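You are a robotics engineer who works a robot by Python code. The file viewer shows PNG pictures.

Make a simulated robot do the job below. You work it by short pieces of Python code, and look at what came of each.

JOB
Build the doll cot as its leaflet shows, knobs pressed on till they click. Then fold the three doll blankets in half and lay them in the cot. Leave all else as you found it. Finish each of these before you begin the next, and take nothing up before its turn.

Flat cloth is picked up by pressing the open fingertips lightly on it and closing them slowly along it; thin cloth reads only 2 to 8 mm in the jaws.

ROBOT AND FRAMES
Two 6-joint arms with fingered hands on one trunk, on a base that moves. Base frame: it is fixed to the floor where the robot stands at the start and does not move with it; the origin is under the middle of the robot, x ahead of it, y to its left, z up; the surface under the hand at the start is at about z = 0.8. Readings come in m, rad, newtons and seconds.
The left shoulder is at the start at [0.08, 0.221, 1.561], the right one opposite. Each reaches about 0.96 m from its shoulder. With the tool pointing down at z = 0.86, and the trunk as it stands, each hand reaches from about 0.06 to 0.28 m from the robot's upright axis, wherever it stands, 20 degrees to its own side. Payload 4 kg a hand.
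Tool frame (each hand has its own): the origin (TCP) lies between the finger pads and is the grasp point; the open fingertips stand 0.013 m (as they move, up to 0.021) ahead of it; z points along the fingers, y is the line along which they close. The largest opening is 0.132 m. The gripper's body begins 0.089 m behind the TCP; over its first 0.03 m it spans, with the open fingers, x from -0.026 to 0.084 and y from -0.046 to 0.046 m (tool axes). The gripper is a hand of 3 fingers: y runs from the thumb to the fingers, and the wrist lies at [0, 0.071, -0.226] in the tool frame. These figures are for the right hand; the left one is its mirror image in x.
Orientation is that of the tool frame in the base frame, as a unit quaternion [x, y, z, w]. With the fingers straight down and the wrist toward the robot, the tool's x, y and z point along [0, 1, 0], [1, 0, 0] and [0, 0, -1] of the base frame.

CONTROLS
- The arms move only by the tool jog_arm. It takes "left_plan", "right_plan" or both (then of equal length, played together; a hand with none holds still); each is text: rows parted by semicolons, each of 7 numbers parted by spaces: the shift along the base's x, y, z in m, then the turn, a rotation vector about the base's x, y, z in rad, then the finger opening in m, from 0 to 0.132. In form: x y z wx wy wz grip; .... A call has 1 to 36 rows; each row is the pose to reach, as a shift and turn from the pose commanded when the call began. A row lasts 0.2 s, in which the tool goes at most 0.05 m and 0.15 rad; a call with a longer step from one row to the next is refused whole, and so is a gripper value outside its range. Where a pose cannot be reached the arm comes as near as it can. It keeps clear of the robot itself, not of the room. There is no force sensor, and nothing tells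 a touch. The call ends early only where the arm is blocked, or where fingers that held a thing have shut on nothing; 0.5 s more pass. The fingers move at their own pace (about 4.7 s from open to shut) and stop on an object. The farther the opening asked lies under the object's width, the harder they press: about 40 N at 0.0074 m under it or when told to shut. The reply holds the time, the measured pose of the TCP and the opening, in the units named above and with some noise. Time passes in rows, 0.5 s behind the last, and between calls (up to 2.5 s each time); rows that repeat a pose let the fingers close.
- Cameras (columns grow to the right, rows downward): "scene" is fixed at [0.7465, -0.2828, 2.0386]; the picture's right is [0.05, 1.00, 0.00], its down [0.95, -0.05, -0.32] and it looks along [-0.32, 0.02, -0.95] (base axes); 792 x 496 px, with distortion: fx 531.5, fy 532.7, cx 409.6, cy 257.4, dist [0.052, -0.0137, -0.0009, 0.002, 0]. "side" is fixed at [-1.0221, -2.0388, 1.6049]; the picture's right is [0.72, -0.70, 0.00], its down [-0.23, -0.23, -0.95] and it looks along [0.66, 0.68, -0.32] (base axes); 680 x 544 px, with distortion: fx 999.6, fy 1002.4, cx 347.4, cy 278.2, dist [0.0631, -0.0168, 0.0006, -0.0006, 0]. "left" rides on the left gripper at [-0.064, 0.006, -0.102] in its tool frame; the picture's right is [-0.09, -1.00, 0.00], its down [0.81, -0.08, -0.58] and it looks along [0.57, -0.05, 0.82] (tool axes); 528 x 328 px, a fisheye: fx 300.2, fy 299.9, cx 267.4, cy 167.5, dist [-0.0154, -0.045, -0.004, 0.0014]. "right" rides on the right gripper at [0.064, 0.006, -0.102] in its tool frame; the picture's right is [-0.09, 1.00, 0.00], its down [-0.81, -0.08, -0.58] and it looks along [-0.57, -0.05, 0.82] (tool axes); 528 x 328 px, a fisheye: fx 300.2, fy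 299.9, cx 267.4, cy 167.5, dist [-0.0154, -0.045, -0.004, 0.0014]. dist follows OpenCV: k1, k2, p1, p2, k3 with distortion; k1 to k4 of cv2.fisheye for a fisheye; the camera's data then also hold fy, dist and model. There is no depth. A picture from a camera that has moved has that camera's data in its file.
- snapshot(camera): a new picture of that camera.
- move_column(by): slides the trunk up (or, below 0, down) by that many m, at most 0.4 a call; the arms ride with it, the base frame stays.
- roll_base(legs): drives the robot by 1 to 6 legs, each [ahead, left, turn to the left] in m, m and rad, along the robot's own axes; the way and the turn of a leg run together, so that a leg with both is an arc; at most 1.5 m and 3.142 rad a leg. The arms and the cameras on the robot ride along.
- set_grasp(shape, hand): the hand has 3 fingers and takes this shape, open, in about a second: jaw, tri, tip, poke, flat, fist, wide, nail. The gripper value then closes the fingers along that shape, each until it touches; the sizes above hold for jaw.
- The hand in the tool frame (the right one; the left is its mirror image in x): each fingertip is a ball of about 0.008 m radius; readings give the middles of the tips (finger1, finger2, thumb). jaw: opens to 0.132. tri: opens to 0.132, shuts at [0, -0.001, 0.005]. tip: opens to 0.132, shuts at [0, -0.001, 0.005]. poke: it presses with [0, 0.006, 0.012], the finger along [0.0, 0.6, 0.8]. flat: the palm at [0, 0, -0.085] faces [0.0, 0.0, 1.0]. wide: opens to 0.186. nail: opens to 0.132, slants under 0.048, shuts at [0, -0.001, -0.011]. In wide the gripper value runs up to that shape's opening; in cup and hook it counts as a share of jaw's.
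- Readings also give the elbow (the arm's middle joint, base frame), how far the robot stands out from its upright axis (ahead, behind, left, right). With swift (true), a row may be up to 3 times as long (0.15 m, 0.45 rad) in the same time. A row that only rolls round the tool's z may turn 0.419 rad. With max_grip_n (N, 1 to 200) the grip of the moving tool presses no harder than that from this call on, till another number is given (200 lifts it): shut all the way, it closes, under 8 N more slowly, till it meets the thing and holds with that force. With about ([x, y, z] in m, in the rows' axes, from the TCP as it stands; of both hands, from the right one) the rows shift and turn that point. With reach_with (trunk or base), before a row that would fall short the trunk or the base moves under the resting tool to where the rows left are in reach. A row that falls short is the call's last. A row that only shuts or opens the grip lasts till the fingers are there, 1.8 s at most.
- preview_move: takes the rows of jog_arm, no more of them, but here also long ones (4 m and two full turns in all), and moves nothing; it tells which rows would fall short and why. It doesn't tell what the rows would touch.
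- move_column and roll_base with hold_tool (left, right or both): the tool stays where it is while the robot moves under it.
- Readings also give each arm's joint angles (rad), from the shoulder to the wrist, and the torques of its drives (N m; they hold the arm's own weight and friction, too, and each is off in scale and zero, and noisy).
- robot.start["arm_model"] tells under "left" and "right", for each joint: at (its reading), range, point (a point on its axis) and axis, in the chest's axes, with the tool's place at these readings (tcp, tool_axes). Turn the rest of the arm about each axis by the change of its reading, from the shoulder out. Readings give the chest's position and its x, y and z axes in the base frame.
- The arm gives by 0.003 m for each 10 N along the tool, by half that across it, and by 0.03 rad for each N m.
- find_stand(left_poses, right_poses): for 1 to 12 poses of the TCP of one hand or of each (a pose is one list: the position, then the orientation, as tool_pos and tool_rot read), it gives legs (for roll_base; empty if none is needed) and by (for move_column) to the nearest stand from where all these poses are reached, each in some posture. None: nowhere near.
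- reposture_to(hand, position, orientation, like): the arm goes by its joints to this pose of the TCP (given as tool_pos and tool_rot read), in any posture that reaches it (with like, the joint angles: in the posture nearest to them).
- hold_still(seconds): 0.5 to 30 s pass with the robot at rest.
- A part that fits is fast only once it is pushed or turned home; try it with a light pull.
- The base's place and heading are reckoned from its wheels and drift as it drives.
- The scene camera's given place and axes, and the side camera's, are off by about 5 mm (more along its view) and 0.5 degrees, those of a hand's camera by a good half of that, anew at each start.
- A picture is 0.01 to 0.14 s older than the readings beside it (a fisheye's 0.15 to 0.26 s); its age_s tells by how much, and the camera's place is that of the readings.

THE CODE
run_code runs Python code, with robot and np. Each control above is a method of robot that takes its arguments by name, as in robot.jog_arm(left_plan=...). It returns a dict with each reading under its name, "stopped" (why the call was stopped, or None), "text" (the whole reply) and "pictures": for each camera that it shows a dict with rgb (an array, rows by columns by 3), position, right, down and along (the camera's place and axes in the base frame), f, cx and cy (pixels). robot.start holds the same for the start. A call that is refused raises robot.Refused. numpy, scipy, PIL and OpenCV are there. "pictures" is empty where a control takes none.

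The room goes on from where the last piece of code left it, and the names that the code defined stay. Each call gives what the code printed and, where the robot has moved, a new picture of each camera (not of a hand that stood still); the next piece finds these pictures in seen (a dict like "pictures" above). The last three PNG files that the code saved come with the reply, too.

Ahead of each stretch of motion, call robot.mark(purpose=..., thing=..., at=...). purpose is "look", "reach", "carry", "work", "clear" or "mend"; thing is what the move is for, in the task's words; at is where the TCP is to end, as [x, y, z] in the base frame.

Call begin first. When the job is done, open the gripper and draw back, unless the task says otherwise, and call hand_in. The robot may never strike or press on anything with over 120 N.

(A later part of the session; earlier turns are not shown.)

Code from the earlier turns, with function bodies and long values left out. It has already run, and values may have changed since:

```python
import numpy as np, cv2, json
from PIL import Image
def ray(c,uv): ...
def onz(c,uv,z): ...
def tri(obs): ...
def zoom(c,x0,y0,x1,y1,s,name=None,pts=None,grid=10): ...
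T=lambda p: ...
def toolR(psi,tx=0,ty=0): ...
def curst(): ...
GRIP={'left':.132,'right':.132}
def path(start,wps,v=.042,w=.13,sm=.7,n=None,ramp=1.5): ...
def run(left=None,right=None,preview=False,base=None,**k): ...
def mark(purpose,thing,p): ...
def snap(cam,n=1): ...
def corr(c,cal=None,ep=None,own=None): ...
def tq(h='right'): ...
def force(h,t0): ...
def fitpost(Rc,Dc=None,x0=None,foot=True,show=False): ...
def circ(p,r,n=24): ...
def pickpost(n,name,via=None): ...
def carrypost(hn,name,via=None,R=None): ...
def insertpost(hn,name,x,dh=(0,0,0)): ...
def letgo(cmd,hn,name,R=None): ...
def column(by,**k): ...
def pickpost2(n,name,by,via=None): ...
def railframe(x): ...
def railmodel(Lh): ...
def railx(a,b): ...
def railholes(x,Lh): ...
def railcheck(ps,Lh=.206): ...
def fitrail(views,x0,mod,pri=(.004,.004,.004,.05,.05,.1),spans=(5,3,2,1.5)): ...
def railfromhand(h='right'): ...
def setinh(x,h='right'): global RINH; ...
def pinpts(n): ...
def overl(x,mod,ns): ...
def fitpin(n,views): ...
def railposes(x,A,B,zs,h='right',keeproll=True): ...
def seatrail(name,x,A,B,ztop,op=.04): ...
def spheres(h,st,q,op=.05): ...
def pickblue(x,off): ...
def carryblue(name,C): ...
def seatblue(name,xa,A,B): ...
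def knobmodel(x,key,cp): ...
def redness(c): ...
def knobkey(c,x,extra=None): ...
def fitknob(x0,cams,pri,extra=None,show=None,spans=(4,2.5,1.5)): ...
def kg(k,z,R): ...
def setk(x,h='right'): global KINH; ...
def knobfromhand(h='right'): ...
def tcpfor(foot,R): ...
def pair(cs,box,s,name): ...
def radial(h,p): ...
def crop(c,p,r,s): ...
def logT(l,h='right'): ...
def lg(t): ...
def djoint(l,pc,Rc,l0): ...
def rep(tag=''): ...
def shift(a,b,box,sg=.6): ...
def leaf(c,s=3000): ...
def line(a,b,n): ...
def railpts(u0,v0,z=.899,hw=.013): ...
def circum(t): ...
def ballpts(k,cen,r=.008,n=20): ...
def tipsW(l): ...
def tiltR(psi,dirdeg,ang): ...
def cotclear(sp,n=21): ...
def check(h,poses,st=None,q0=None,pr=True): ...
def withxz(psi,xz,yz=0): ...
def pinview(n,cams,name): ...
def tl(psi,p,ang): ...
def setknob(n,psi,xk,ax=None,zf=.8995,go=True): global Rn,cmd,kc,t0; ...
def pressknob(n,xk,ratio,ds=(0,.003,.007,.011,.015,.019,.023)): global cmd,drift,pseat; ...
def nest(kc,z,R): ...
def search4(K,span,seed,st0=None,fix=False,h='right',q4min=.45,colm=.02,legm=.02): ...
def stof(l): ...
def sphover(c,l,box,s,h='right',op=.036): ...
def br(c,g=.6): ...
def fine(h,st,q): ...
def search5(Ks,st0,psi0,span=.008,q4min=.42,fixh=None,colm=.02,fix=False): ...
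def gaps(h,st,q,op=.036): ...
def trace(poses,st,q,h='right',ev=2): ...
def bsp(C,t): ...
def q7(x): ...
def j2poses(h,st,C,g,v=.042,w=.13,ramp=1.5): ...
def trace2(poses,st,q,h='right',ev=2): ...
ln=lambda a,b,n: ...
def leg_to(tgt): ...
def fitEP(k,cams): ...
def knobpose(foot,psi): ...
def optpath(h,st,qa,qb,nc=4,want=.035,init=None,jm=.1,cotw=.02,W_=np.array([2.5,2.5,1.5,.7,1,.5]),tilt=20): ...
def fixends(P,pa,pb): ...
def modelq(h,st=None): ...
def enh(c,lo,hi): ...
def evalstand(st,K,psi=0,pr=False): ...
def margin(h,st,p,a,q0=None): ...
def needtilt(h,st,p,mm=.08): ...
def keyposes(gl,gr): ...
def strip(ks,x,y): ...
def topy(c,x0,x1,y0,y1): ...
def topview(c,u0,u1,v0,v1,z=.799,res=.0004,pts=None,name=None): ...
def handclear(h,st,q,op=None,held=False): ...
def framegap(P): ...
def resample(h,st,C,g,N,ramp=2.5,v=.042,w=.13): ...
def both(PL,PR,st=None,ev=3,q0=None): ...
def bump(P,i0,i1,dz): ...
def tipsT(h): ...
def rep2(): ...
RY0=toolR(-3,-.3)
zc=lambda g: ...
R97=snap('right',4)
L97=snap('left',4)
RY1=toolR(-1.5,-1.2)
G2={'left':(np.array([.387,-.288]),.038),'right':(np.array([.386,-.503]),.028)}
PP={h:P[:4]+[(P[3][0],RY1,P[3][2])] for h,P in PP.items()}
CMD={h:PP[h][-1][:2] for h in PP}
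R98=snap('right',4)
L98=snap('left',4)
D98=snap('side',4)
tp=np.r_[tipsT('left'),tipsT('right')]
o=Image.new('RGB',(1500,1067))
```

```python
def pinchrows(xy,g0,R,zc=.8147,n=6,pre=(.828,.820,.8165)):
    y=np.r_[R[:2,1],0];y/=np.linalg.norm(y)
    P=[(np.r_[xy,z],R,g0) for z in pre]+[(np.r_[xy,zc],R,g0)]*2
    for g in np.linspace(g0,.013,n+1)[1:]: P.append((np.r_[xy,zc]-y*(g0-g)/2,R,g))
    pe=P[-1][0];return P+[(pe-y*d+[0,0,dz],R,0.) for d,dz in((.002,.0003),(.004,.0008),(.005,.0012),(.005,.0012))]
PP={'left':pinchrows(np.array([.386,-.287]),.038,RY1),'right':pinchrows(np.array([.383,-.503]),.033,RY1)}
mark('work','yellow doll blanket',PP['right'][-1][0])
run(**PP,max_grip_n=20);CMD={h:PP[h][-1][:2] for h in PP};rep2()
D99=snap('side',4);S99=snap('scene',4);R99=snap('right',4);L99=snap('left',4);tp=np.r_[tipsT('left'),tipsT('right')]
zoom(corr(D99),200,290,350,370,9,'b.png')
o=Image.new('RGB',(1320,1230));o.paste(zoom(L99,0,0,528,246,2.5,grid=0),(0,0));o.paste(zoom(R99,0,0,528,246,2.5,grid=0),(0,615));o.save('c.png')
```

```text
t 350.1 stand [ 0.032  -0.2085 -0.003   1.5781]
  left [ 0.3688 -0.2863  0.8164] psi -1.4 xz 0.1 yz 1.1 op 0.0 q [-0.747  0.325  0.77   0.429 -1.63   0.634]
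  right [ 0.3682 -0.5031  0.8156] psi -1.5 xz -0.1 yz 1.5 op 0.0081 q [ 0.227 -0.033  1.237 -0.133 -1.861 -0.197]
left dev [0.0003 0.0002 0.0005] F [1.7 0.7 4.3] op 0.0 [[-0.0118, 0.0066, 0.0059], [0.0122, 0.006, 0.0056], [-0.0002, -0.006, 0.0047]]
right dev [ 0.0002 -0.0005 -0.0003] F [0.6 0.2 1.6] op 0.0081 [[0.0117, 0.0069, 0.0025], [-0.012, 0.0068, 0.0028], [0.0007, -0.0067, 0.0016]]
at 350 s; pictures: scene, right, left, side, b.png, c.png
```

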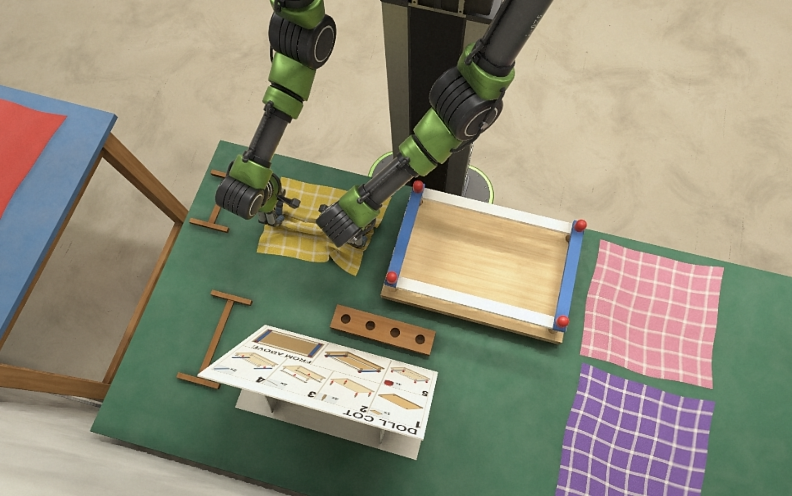

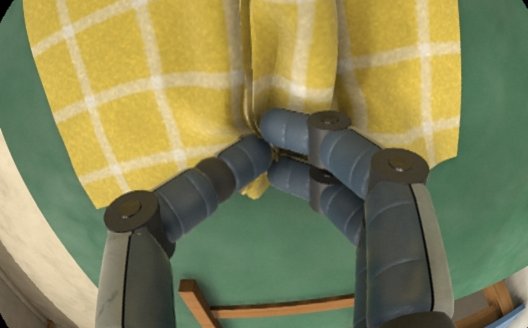

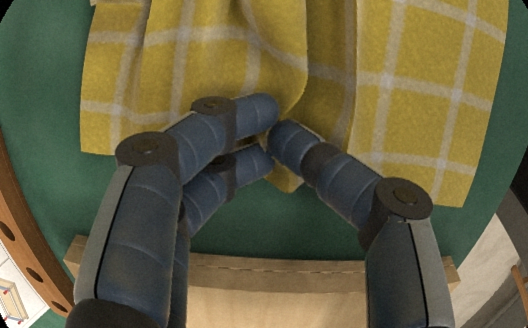

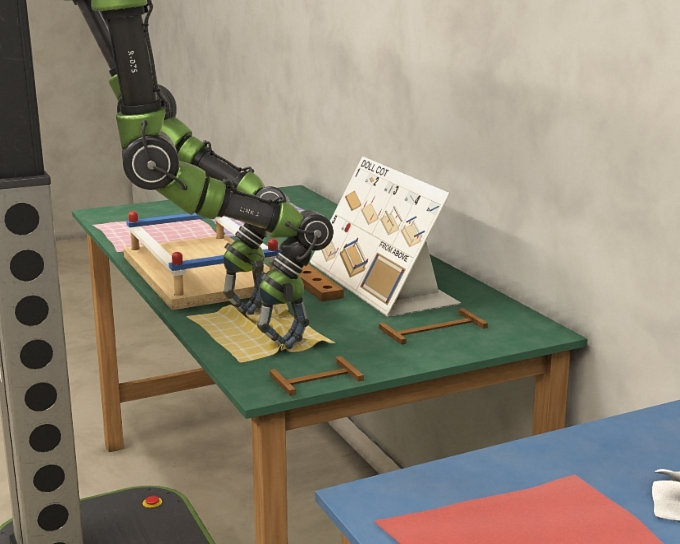

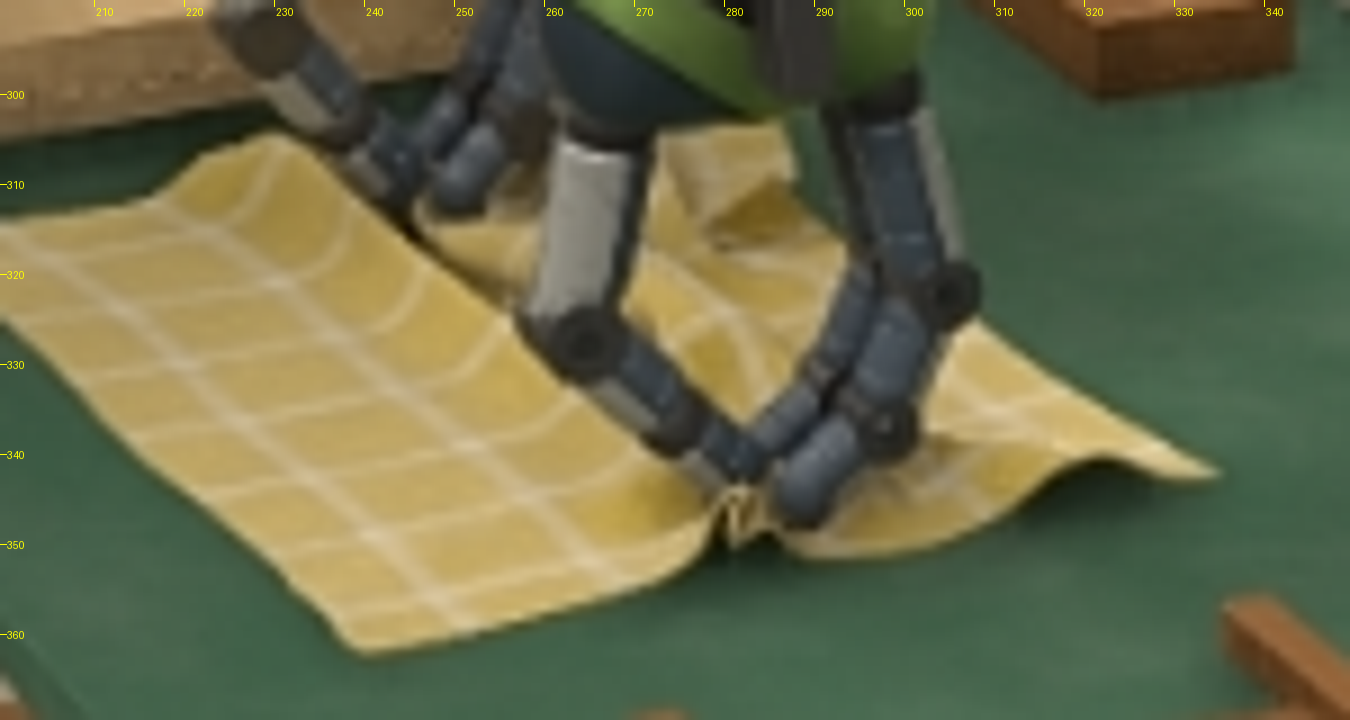

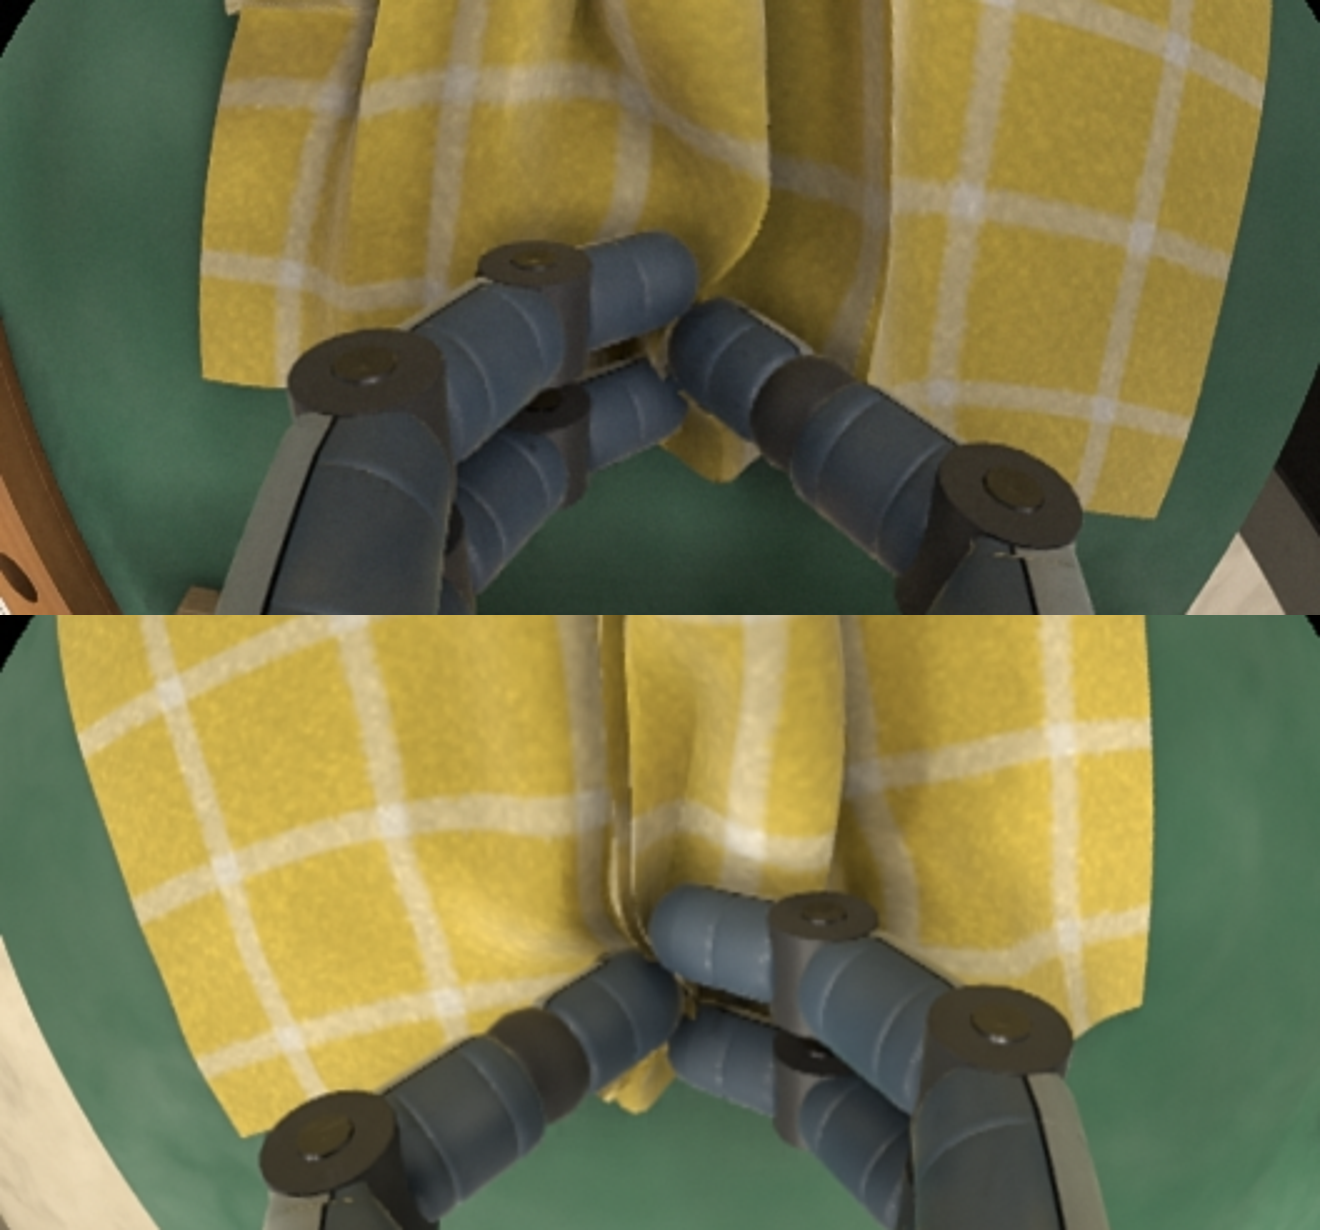

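```python
mark('carry','yellow doll blanket',[.345,-.09,.86])
PP={h:[(CMD[h][0]+[0,0,dz],RY1,0.) for dz in(.005,.012,.020)] for h in CMD}
run(**PP,base=CMD);CMD={h:PP[h][-1][:2] for h in PP};rep2()
D100=snap('side',4);L100=snap('left',4);R100=snap('right',4)
zoom(corr(D100),200,280,350,370,9,'b.png')
o=Image.new('RGB',(1320,1230));o.paste(zoom(L100,0,0,528,246,2.5,grid=0),(0,0));o.paste(zoom(R100,0,0,528,246,2.5,grid=0),(0,615));o.save('c.png')
```

```text
t 351.5 stand [ 0.032  -0.2085 -0.003   1.5781]
  left [ 0.3682 -0.2863  0.8363] psi -1.4 xz 0.2 yz 1.0 op 0.0 q [-0.747  0.278  0.908  0.435 -1.714  0.672]
  right [ 0.3686 -0.5023  0.8357] psi -1.5 xz -0.1 yz 1.5 op 0.0079 q [ 0.223 -0.059  1.33  -0.134 -1.927 -0.202]
left dev [-0.0003  0.0003  0.0004] F [0.6 0.5 0.5] op 0.0 [[-0.0129, 0.0063, 0.0059], [0.0118, 0.0055, 0.0057], [-0.0002, -0.006, 0.0047]]
right dev [ 0.0006  0.0003 -0.0002] F [ 0.5 -0.1  0.9] op 0.0079 [[0.0117, 0.0069, 0.0025], [-0.012, 0.0068, 0.0028], [0.0007, -0.0067, 0.0016]]
at 351 s; pictures: scene, right, left, side, b.png, c.png
```

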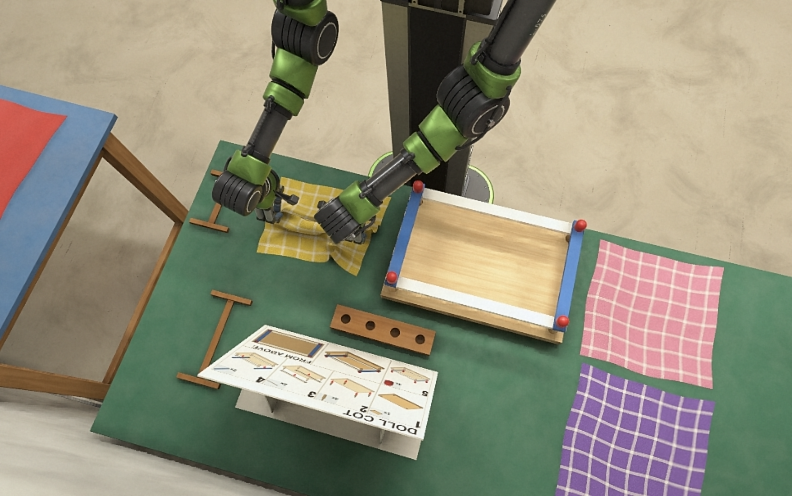

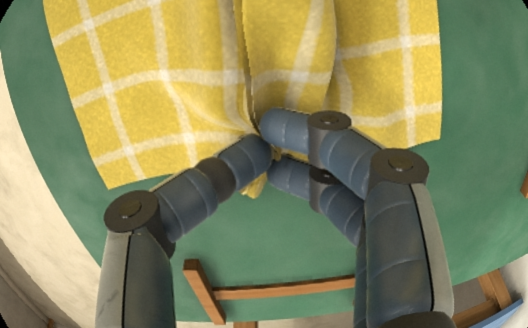

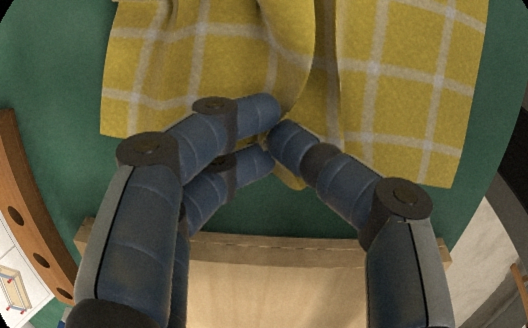

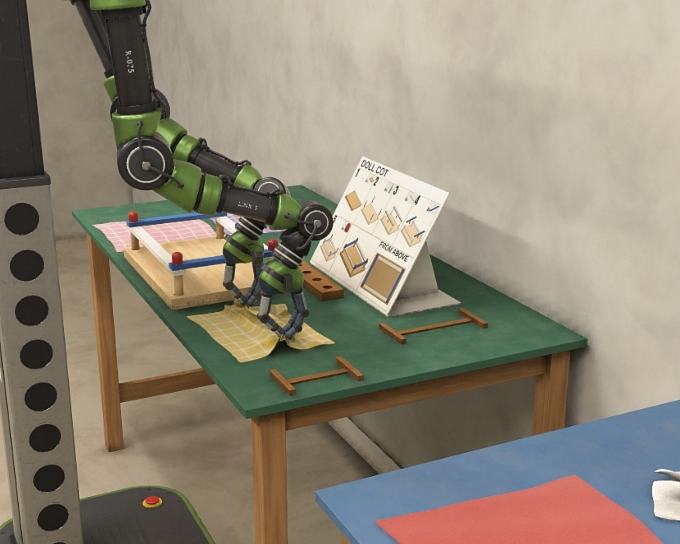

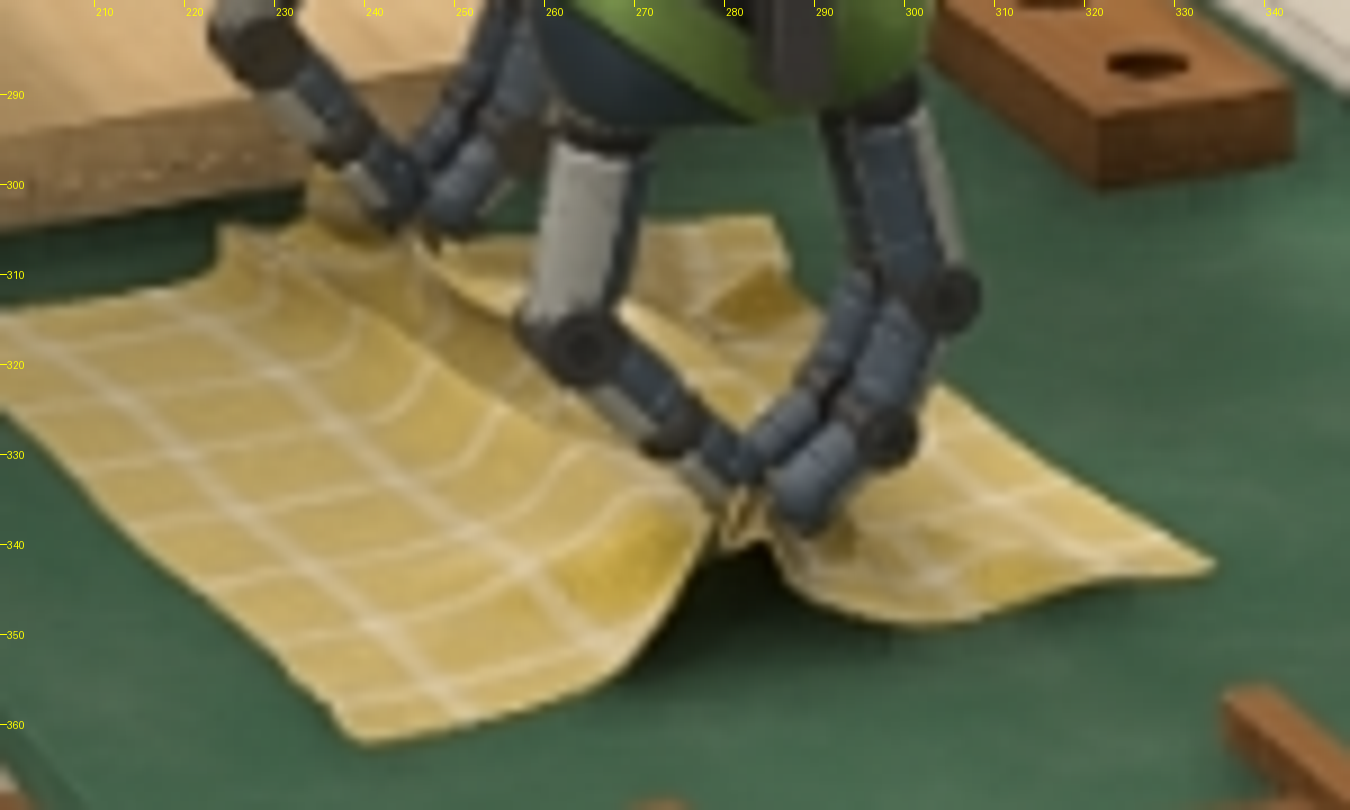

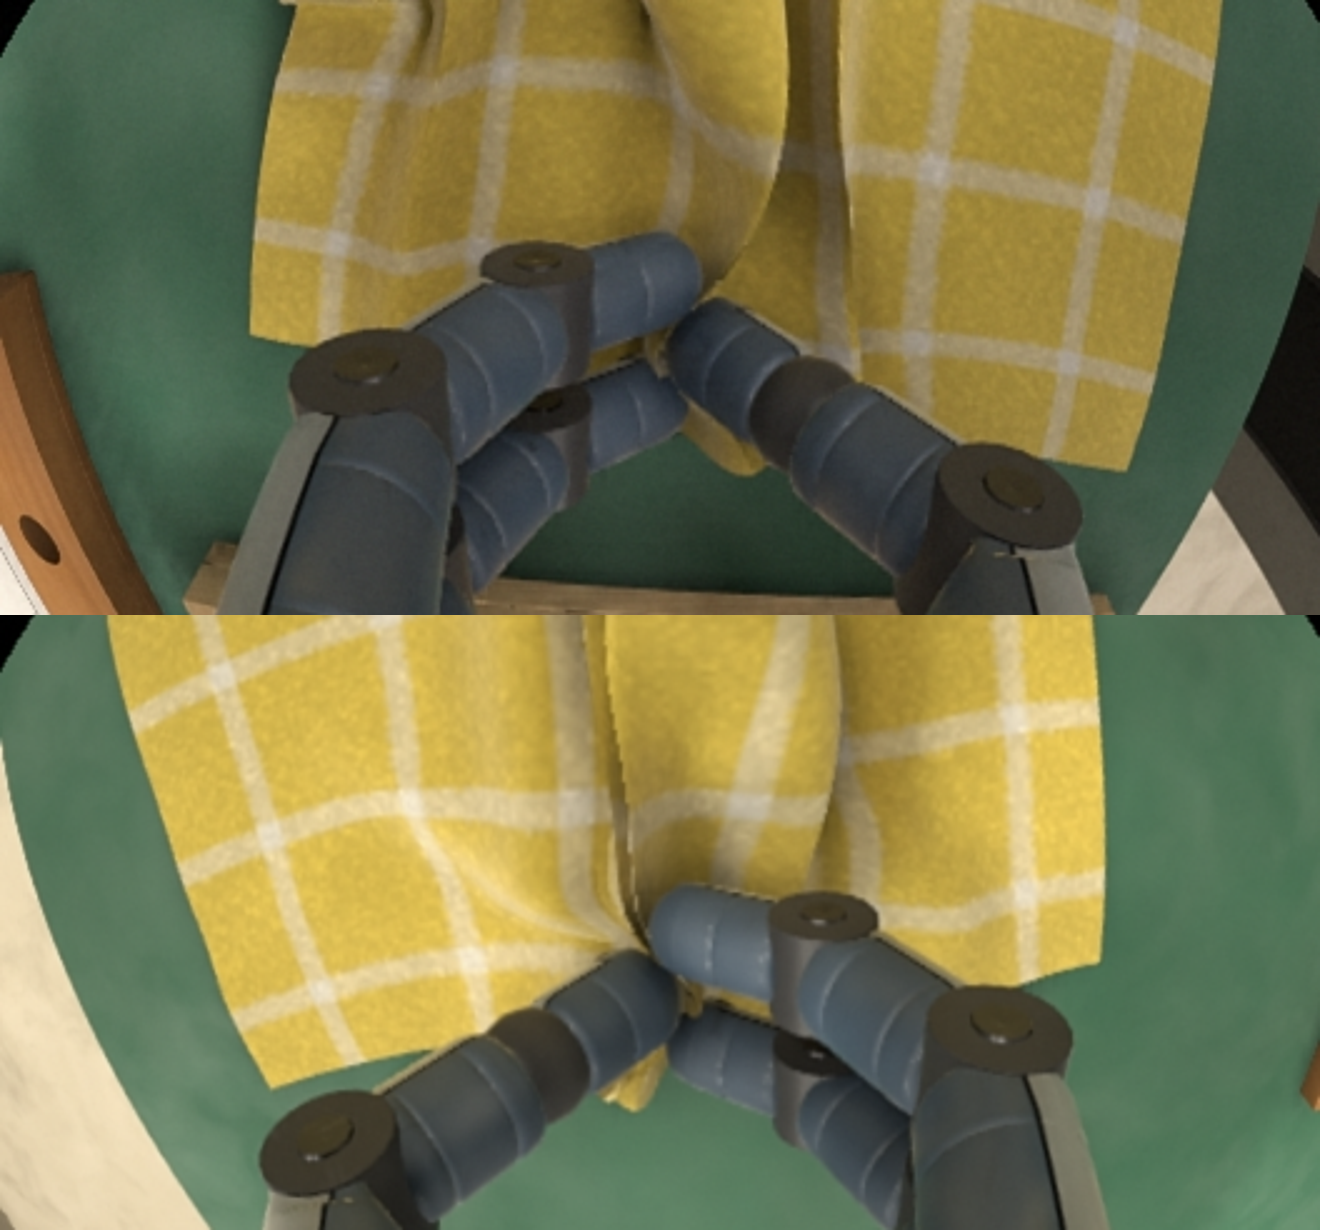

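```python
def RP(a,psi=0): return toolR(psi,-a)
tg={'left':np.array([.372,-.281,.975]),'right':np.array([.372,-.507,.975])}
PP={h:path(CMD[h]+(0.,),[((CMD[h][0]+tg[h])/2,RP(12,-1),0.),(tg[h],RP(26),0.)],v=.02,w=.08,n=9,ramp=2) for h in tg}
_=both(PP['left'],PP['right'],ev=3)
run(**PP,base=CMD);CMD={h:PP[h][-1][:2] for h in PP};rep2()
D101=snap('side',4);L101=snap('left',4);R101=snap('right',4)
zoom(corr(D101),180,200,360,370,6,'b.png')
```

```text
0 | [ 0.369 -0.286  0.841] psi -1.5 xz 0.0 yz 2.0 m0.29 q4 0.93 fr 0.080 | [ 0.368 -0.503  0.841] psi -1.5 xz 0.0 yz 2.0 m0.07 q4 1.34 fr 0.239 aa 0.047
 3 | [ 0.37  -0.284  0.896] psi -1.1 xz 0.0 yz 10.5 m0.20 q4 1.33 fr 0.080 | [ 0.37  -0.504  0.896] psi -1.1 xz 0.0 yz 10.5 m0.04 q4 1.66 fr 0.255 aa 0.050
 6 | [ 0.372 -0.282  0.955] psi -0.3 xz 0.0 yz 22.0 m0.17 q4 1.64 fr 0.094 | [ 0.371 -0.506  0.955] psi -0.3 xz 0.0 yz 22.0 m0.09 q4 1.95 fr 0.281 aa 0.055
 8 | [ 0.372 -0.281  0.975] psi 0.0 xz 0.0 yz 26.0 m0.16 q4 1.72 fr 0.106 | [ 0.372 -0.507  0.975] psi 0.0 xz 0.0 yz 26.0 m0.12 q4 2.03 fr 0.288 aa 0.056
{'aa': 0.047, 'frame': 0.08, 'leaf': 0.235, 'm': 0.042, 'e': 0.0}
t 354.0 stand [ 0.0309 -0.2081 -0.003   1.5781]
  left [ 0.3722 -0.2809  0.9752] psi 0.2 xz -0.1 yz 26.1 op 0.0 q [-0.913 -0.033  1.735  0.201 -1.843  0.958]
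  right [ 0.3724 -0.5071  0.9748] psi -0.0 xz -0.2 yz 26.3 op 0.0079 q [ 0.326 -0.384  2.044 -0.084 -1.883 -0.346]
left dev [0.0002 0.0001 0.0002] F [-0.7 -0.8  1.8] op 0.0 [[-0.0129, 0.0063, 0.0059], [0.0118, 0.0055, 0.0057], [-0.0002, -0.006, 0.0047]]
right dev [ 0.0004 -0.0001 -0.0002] F [-1.5  0.7  2. ] op 0.0079 [[0.0117, 0.0069, 0.0025], [-0.012, 0.0068, 0.0028], [0.0007, -0.0067, 0.0016]]
at 355 s; pictures: scene, right, left, side, b.png
```

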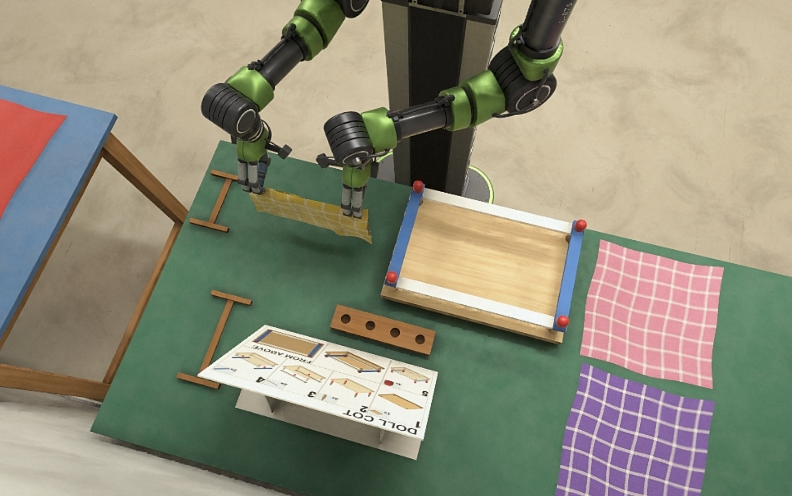

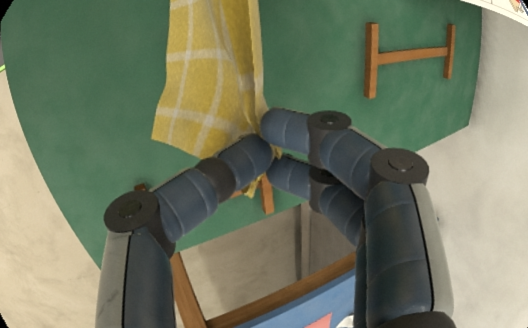

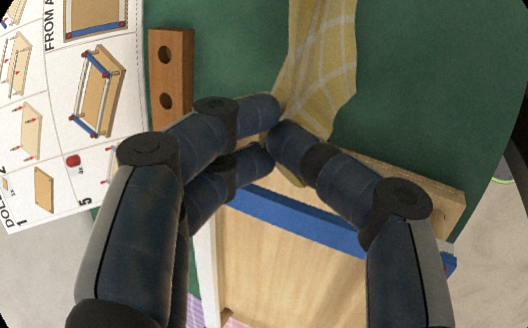

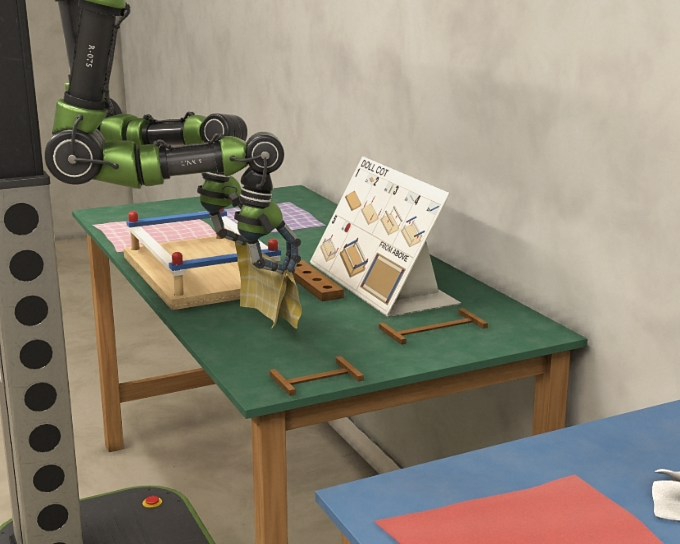

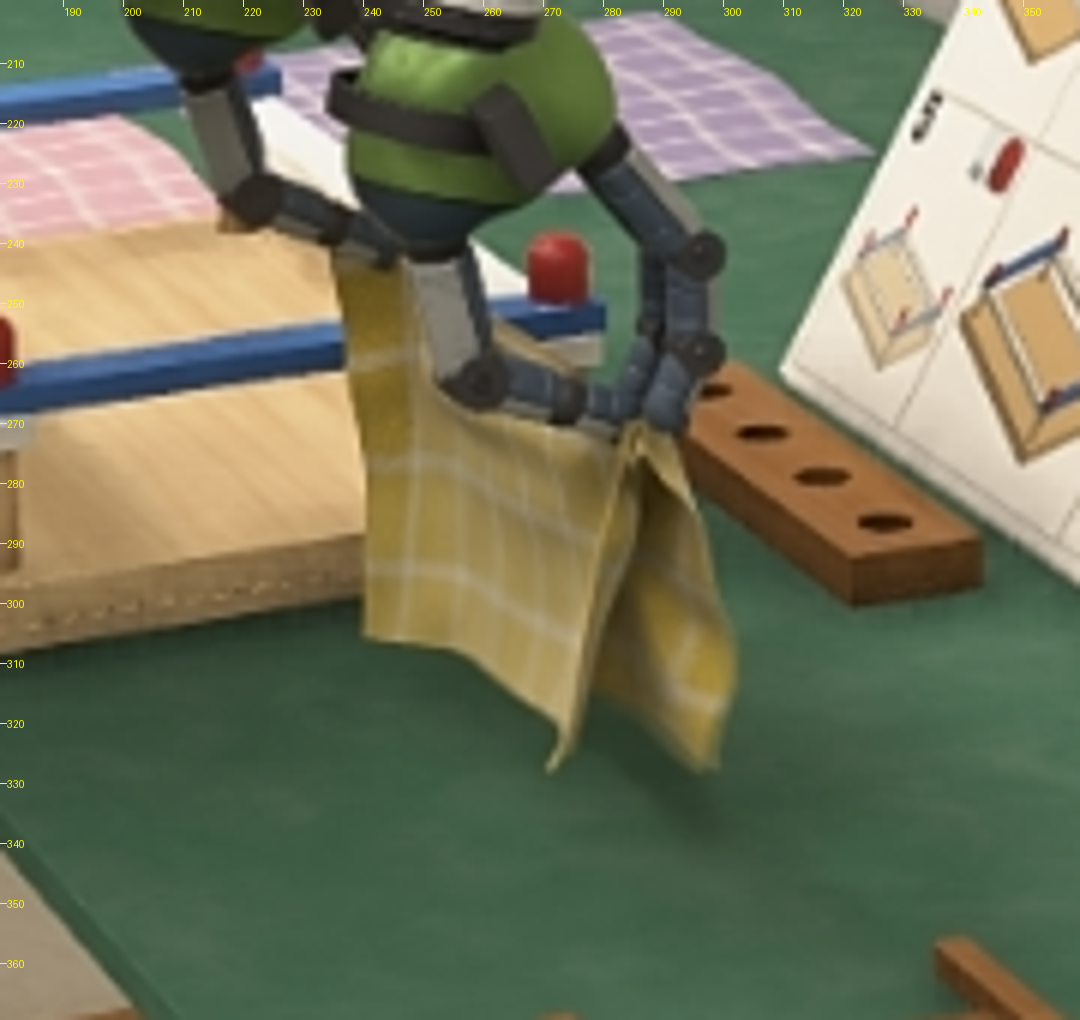

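```python
S101=snap('scene',6);zoom(corr(S101),235,170,385,260,9,'a.png');zoom(corr(L101),240,0,400,200,5,'b.png')
cD=corr(D101)
def onv(c,uv,v):
    d=T(ray(c,uv));o=T(c['position']);return o+d*(v-o[1])/d[1]
print(T(tri([(cD,(271,328)),(corr(R101),(153,137))])[0]),onv(cD,(297,328),-.52),onv(cD,(240,305.5),-.262),onv(cD,(256,307.5),-.33))
```

```text
[ 0.3293 -0.5368  0.8604] [ 0.3906 -0.52    0.8432] [ 0.3618 -0.262   0.8089] [ 0.3744 -0.33    0.8252]
at 356 s; pictures: a.png, b.png
```

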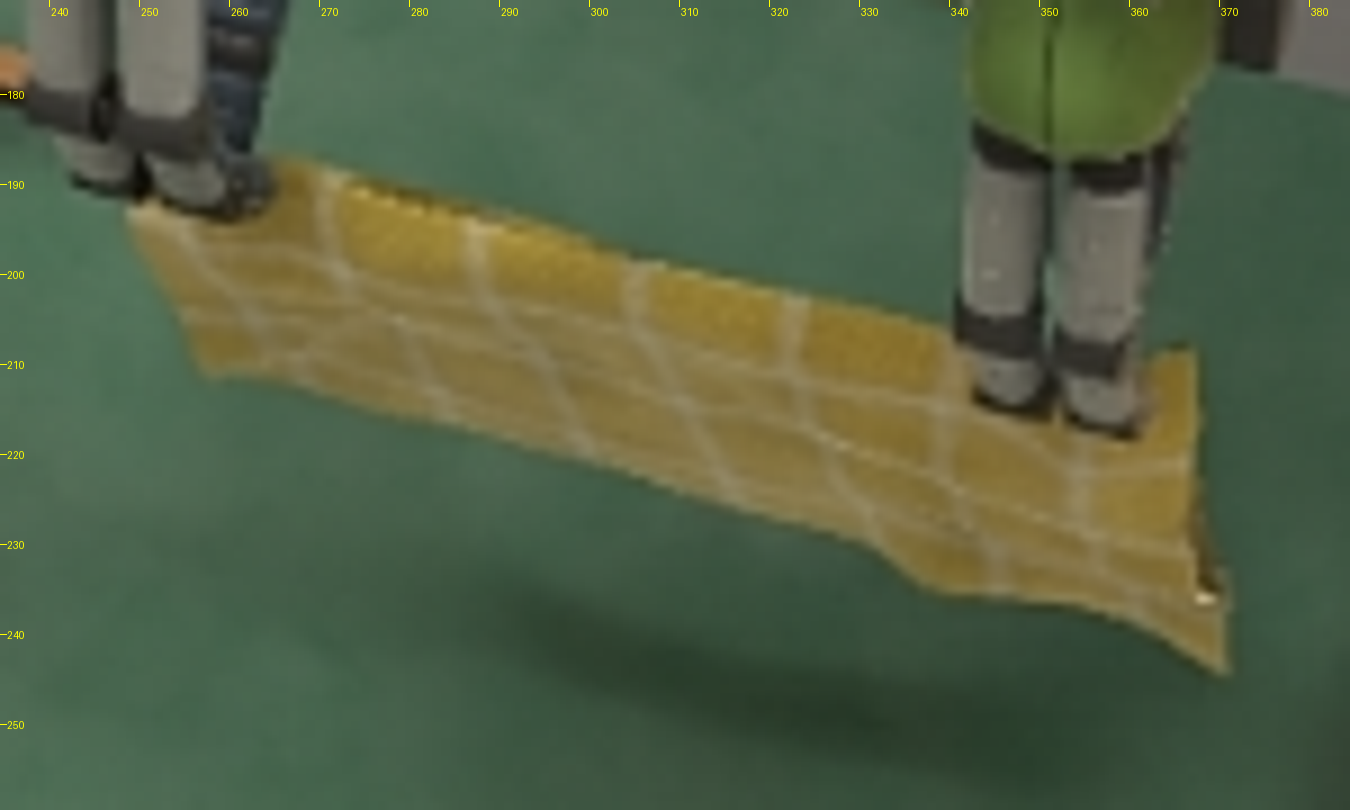

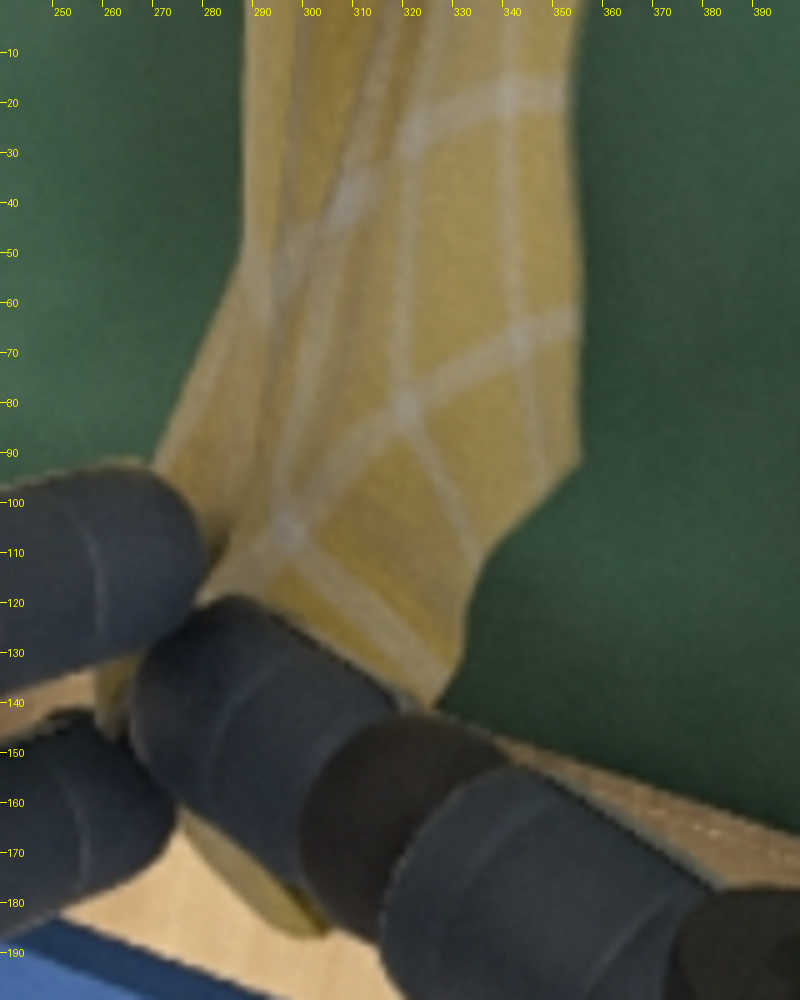

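```python
cS=corr(S101);cL=corr(L101);cR=corr(R101)
print('near-left',T(tri([(cD,(240,305.5)),(cL,(355.5,92))])[0]))
print('near edge by left cam',T(onz(cL,[[355,60],[354,20]],.825)).round(3),'by right cam',T(onz(cR,[[162,100],[168,60],[171,10]],.85)).round(3))
print('far edge by scene',np.array([T(onz(cS,uv,z)) for uv,z in(((257,211),.845),((284,216.5),.84),((316,226),.835),((338,235),.83),((355,237),.825),((370.5,244.5),.82))]).round(3))
for st in([.031,-.208,0,1.578],[-.02,-.208,0,1.578],[-.02,.02,0,1.578]):
    st=np.array(st);print(st)
    for u,z in((.30,1.07),(.27,1.06),(.27,.98),(.25,1.05),(.24,1.0),(.22,1.0),(.30,.95),(.36,.90),(.412,.853)):
        print('  ',u,z,[needtilt(h,st,[u,v,z],.06) for h,v in(('left',.134),('right',-.092))],end=';')
    print()
```

```text
near-left [ 0.363  -0.2593  0.8078]
near edge by left cam [[ 0.367 -0.292  0.825]
 [ 0.374 -0.325  0.825]] by right cam [[ 0.345 -0.515  0.85 ]
 [ 0.356 -0.486  0.85 ]
 [ 0.365 -0.449  0.85 ]]
far edge by scene [[ 0.385 -0.542  0.845]
 [ 0.379 -0.475  0.84 ]
 [ 0.381 -0.393  0.835]
 [ 0.388 -0.335  0.83 ]
 [ 0.38  -0.295  0.825]
 [ 0.388 -0.253  0.82 ]]
[ 0.031 -0.208  0.     1.578]
   0.3 1.07 [35, 40];   0.27 1.06 [30, 40];   0.27 0.98 [20, 15];   0.25 1.05 [30, 35];   0.24 1.0 [20, 15];   0.22 1.0 [20, 10];   0.3 0.95 [20, 5];   0.36 0.9 [15, 0];   0.412 0.853 [5, 0];
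[-0.02  -0.208  0.     1.578]
   0.3 1.07 [40, 40];   0.27 1.06 [35, 40];   0.27 0.98 [25, 15];   0.25 1.05 [35, 35];   0.24 1.0 [25, 20];   0.22 1.0 [25, 20];   0.3 0.95 [20, 10];   0.36 0.9 [15, 0];   0.412 0.853 [0, 10];
[-0.02   0.02   0.     1.578]
   0.3 1.07 [40, 40];   0.27 1.06 [35, 35];   0.27 0.98 [25, 25];   0.25 1.05 [30, 30];   0.24 1.0 [25, 25];   0.22 1.0 [25, 25];   0.3 0.95 [20, 20];   0.36 0.9 [15, 15];   0.412 0.853 [0, 0];
at 356 s; pictures: none, as the robot has not moved
```

```python
def twopath(W_,start,v=.03,w=.09,ramp=2.5,sm=.9,n=None,g=0.):
    "W_: rows of (u, v middle, z left, z right, pitch, half distance)"
    o={}
    for h,s,zi in(('left',1,2),('right',-1,3)):
        o[h]=path(start[h]+(g,),[(np.array([x[0],x[1]+s*x[5],x[zi]]),RP(x[4]),g) for x in W_],v=v,w=w,ramp=ramp,sm=sm,n=n)
        n=len(o[h])
    return o
WC=[(.365,-.39,1.055,1.04,38,.113),(.35,-.33,1.092,1.075,44,.113),(.325,-.08,1.09,1.075,44,.113),(.30,.01,1.075,1.06,42,.113),(.29,.021,1.02,1.005,32,.113)]
PP=twopath(WC,CMD);q=both(PP['left'],PP['right'],ev=3)
WL=[(.274,.021,.985,.968,26,.113),(.335,.021,.935,.922,22,.113),(.385,.021,.882,.877,14,.113),(.412,.021,.853,.853,8,.113)]
P2=twopath(WL,{h:PP[h][-1][:2] for h in PP},v=.018,ramp=1.5);_=both(P2['left'],P2['right'],ev=2,q0=q)
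run(**PP,base=CMD,preview=True)
```

```text
0 | [ 0.372 -0.281  0.981] psi 0.0 xz 0.0 yz 26.8 m0.16 q4 1.74 fr 0.110 | [ 0.371 -0.507  0.98 ] psi 0.0 xz 0.0 yz 27.0 m0.12 q4 2.05 fr 0.289 aa 0.056
 3 | [ 0.364 -0.269  1.049] psi 0.0 xz 0.0 yz 37.2 m0.09 q4 1.99 fr 0.155 | [ 0.363 -0.49   1.041] psi 0.0 xz 0.0 yz 38.0 m0.22 q4 2.29 fr 0.300 aa 0.052
 6 | [ 0.349 -0.204  1.089] psi 0.0 xz 0.0 yz 43.5 m0.09 q4 2.25 fr 0.163 | [ 0.348 -0.422  1.073] psi 0.0 xz 0.0 yz 43.7 m0.14 q4 2.42 fr 0.270 aa 0.050
 9 | [ 0.34  -0.12   1.091] psi 0.0 xz 0.0 yz 44.0 m0.17 q4 2.40 fr 0.166 | [ 0.34  -0.34   1.075] psi 0.0 xz 0.0 yz 44.0 m0.16 q4 2.40 fr 0.211 aa 0.051
12 | [ 0.332 -0.035  1.091] psi 0.0 xz 0.0 yz 44.0 m0.08 q4 2.48 fr 0.194 | [ 0.331 -0.257  1.075] psi 0.0 xz 0.0 yz 44.0 m0.19 q4 2.32 fr 0.161 aa 0.053
15 | [0.32  0.048 1.087] psi 0.0 xz 0.0 yz 43.6 m0.07 q4 2.49 fr 0.187 | [ 0.319 -0.175  1.071] psi 0.0 xz 0.0 yz 43.5 m0.13 q4 2.17 fr 0.138 aa 0.055
18 | [0.299 0.119 1.062] psi 0.0 xz 0.0 yz 39.6 m0.16 q4 2.40 fr 0.146 | [ 0.299 -0.107  1.047] psi 0.0 xz 0.0 yz 39.5 m0.14 q4 1.97 fr 0.119 aa 0.057
21 | [0.29  0.134 1.02 ] psi 0.0 xz 0.0 yz 32.0 m0.21 q4 2.27 fr 0.101 | [ 0.29  -0.092  1.005] psi 0.0 xz 0.0 yz 32.0 m0.19 q4 1.84 fr 0.091 aa 0.057
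{'aa': 0.05, 'frame': 0.091, 'leaf': 0.293, 'm': 0.064, 'e': 0.0}
 0 | [0.288 0.134 1.015] psi 0.0 xz 0.0 yz 31.1 m0.21 q4 2.26 fr 0.097 | [ 0.288 -0.092  1.   ] psi 0.0 xz 0.0 yz 31.2 m0.19 q4 1.82 fr 0.087 aa 0.057
 2 | [0.282 0.134 0.986] psi 0.0 xz 0.0 yz 26.6 m0.20 q4 2.17 fr 0.076 | [ 0.281 -0.092  0.972] psi 0.0 xz 0.0 yz 26.9 m0.23 q4 1.75 fr 0.067 aa 0.057
 4 | [0.301 0.134 0.963] psi 0.0 xz 0.0 yz 24.3 m0.19 q4 2.07 fr 0.065 | [ 0.298 -0.092  0.95 ] psi 0.0 xz 0.0 yz 24.5 m0.26 q4 1.65 fr 0.052 aa 0.057
 6 | [0.326 0.134 0.942] psi 0.0 xz 0.0 yz 22.4 m0.18 q4 1.96 fr 0.058 | [ 0.323 -0.092  0.931] psi 0.0 xz 0.0 yz 22.7 m0.29 q4 1.55 fr 0.051 aa 0.057
 8 | [0.351 0.134 0.918] psi 0.0 xz 0.0 yz 19.5 m0.17 q4 1.83 fr 0.046 | [ 0.348 -0.092  0.91 ] psi 0.0 xz 0.0 yz 19.8 m0.31 q4 1.42 fr 0.045 aa 0.056
10 | [0.374 0.134 0.894] psi 0.0 xz 0.0 yz 15.7 m0.15 q4 1.67 fr 0.043 | [ 0.372 -0.092  0.889] psi 0.0 xz 0.0 yz 16.0 m0.32 q4 1.25 fr 0.044 aa 0.056
12 | [0.397 0.134 0.869] psi 0.0 xz 0.0 yz 11.3 m0.14 q4 1.48 fr 0.040 | [ 0.396 -0.092  0.867] psi 0.0 xz 0.0 yz 11.5 m0.35 q4 1.03 fr 0.040 aa 0.056
14 | [0.412 0.134 0.853] psi 0.0 xz 0.0 yz 8.0 m0.14 q4 1.33 fr 0.017 | [ 0.412 -0.092  0.853] psi 0.0 xz 0.0 yz 8.0 m0.39 q4 0.82 fr 0.017 aa 0.056
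{'aa': 0.056, 'frame': 0.017, 'leaf': 0.208, 'm': 0.143, 'e': 0.0}
left hand would fall short: row 16, 17, 18, 19, 20, 21, 22 (row 16: the arm would meet the robot's body; short by 0.011 m and 0.0 rad; no clear posture reaches the last pose from here; it does with the base 0.1 m ahead and 0.0 to the left; it does with the tool turned by [-0.209, -0.122, -0.105] rad about the base axes; with reach_with the robot looks for a place from which the rows are in reach)
right hand would fall short: row 3, 4, 5 (row 3: the arm would meet the robot's body; short by 0.011 m and 0.035 rad; no clear posture reaches the last pose from here; it does with the base 0.2 m ahead and 0.0 to the left; with reach_with the robot looks for a place from which the rows are in reach)
at 356 s; pictures: scene, side
```

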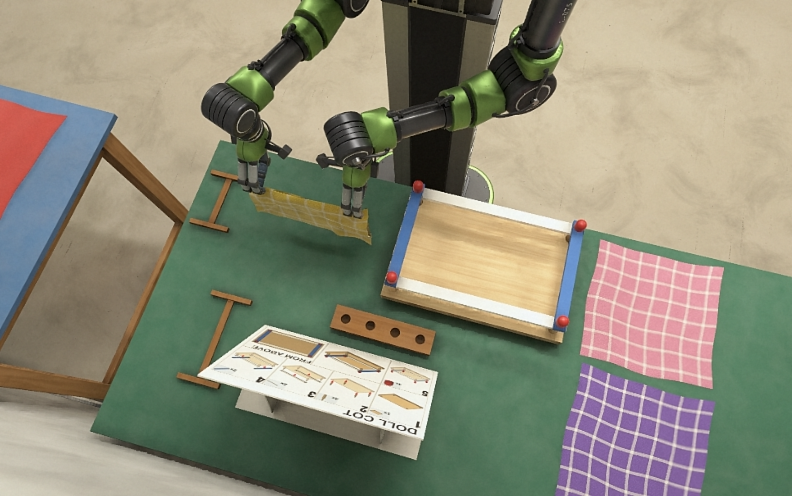

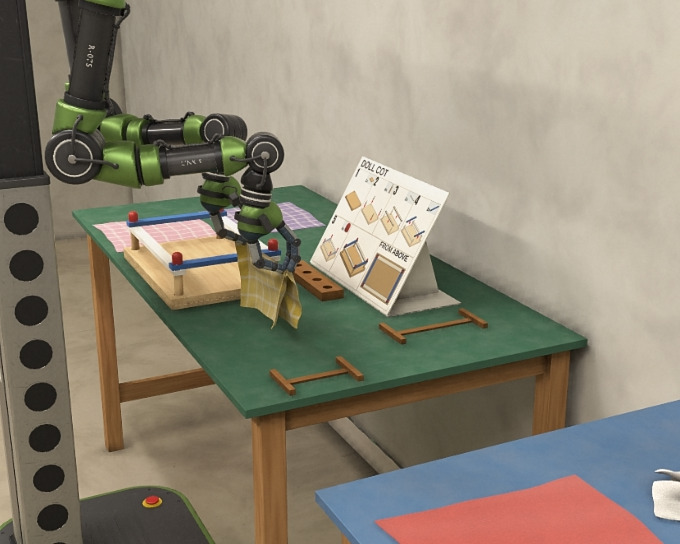

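```python
SL=np.array([0.,.021,0.]);st=curst();off=np.array([SL[0]-st[0],SL[1]-st[1],0])
WC=[(.395,-.385,1.05,1.035,36,.113),(.395,-.335,1.092,1.075,44,.113),(.335,st[1],1.092,1.075,44,.113)]
PP=twopath(WC,CMD);q=both(PP['left'],PP['right'],ev=3)
WL=[(.292,.021,1.03,1.015,34,.113),(.272,.021,.985,.968,27,.113),(.335,.021,.935,.922,23,.113),(.385,.021,.882,.877,15,.113),(.412,.021,.853,.853,9,.113)]
P2=twopath(WL,{h:(PP[h][-1][0]+off,PP[h][-1][1]) for h in PP},v=.02,ramp=1.5);_=both(P2['left'],P2['right'],ev=3,q0=q,st=np.r_[SL,st[3]])
run(**{h:PP[h]+[(p-off,R,g) for p,R,g in P2[h]] for h in PP},base=CMD,preview=True)
```

```text
0 | [ 0.374 -0.28   0.981] psi 0.0 xz -0.0 yz 26.8 m0.15 q4 1.74 fr 0.109 | [ 0.374 -0.506  0.98 ] psi -0.0 xz 0.0 yz 26.9 m0.12 q4 2.05 fr 0.289 aa 0.056
 3 | [ 0.392 -0.263  1.05 ] psi -0.0 xz 0.0 yz 36.4 m0.08 q4 1.96 fr 0.150 | [ 0.393 -0.484  1.042] psi -0.0 xz 0.0 yz 37.5 m0.17 q4 2.24 fr 0.302 aa 0.051
 6 | [ 0.382 -0.197  1.091] psi -0.0 xz 0.0 yz 43.7 m0.08 q4 2.22 fr 0.171 | [ 0.38  -0.417  1.074] psi 0.0 xz 0.0 yz 43.8 m0.19 q4 2.38 fr 0.271 aa 0.052
 9 | [ 0.345 -0.117  1.092] psi 0.0 xz 0.0 yz 44.0 m0.17 q4 2.40 fr 0.168 | [ 0.345 -0.341  1.075] psi 0.0 xz 0.0 yz 44.0 m0.17 q4 2.40 fr 0.213 aa 0.056
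11 | [ 0.335 -0.095  1.092] psi 0.0 xz 0.0 yz 44.0 m0.13 q4 2.44 fr 0.173 | [ 0.335 -0.321  1.075] psi 0.0 xz 0.0 yz 44.0 m0.17 q4 2.39 fr 0.198 aa 0.058
{'aa': 0.05, 'frame': 0.109, 'leaf': 0.291, 'm': 0.068, 'e': 0.0}
 0 | [0.303 0.134 1.086] psi 0.0 xz 0.0 yz 43.0 m0.14 q4 2.42 fr 0.159 | [ 0.303 -0.092  1.069] psi 0.0 xz 0.0 yz 43.0 m0.19 q4 2.38 fr 0.145 aa 0.057
 3 | [0.29  0.134 1.029] psi 0.0 xz 0.0 yz 33.8 m0.18 q4 2.27 fr 0.108 | [ 0.29  -0.092  1.014] psi 0.0 xz 0.0 yz 34.0 m0.24 q4 2.24 fr 0.098 aa 0.057
 6 | [0.284 0.134 0.979] psi 0.0 xz 0.0 yz 26.7 m0.18 q4 2.12 fr 0.072 | [ 0.283 -0.092  0.966] psi 0.0 xz 0.0 yz 27.1 m0.23 q4 2.08 fr 0.061 aa 0.057
 9 | [0.326 0.134 0.941] psi 0.0 xz 0.0 yz 23.4 m0.17 q4 1.92 fr 0.058 | [ 0.322 -0.092  0.931] psi 0.0 xz 0.0 yz 23.7 m0.21 q4 1.90 fr 0.050 aa 0.057
12 | [0.368 0.134 0.9  ] psi 0.0 xz 0.0 yz 17.8 m0.15 q4 1.66 fr 0.043 | [ 0.365 -0.092  0.895] psi 0.0 xz 0.0 yz 18.1 m0.18 q4 1.65 fr 0.044 aa 0.056
15 | [0.408 0.134 0.858] psi 0.0 xz 0.0 yz 10.0 m0.16 q4 1.30 fr 0.026 | [ 0.407 -0.092  0.857] psi 0.0 xz 0.0 yz 10.0 m0.16 q4 1.31 fr 0.026 aa 0.056
16 | [0.412 0.134 0.853] psi 0.0 xz 0.0 yz 9.0 m0.16 q4 1.25 fr 0.018 | [ 0.412 -0.092  0.853] psi 0.0 xz 0.0 yz 9.0 m0.16 q4 1.26 fr 0.018 aa 0.056
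{'aa': 0.056, 'frame': 0.018, 'leaf': 0.209, 'm': 0.145, 'e': 0.0}
every row is in reach
at 356 s; pictures: scene, side
```

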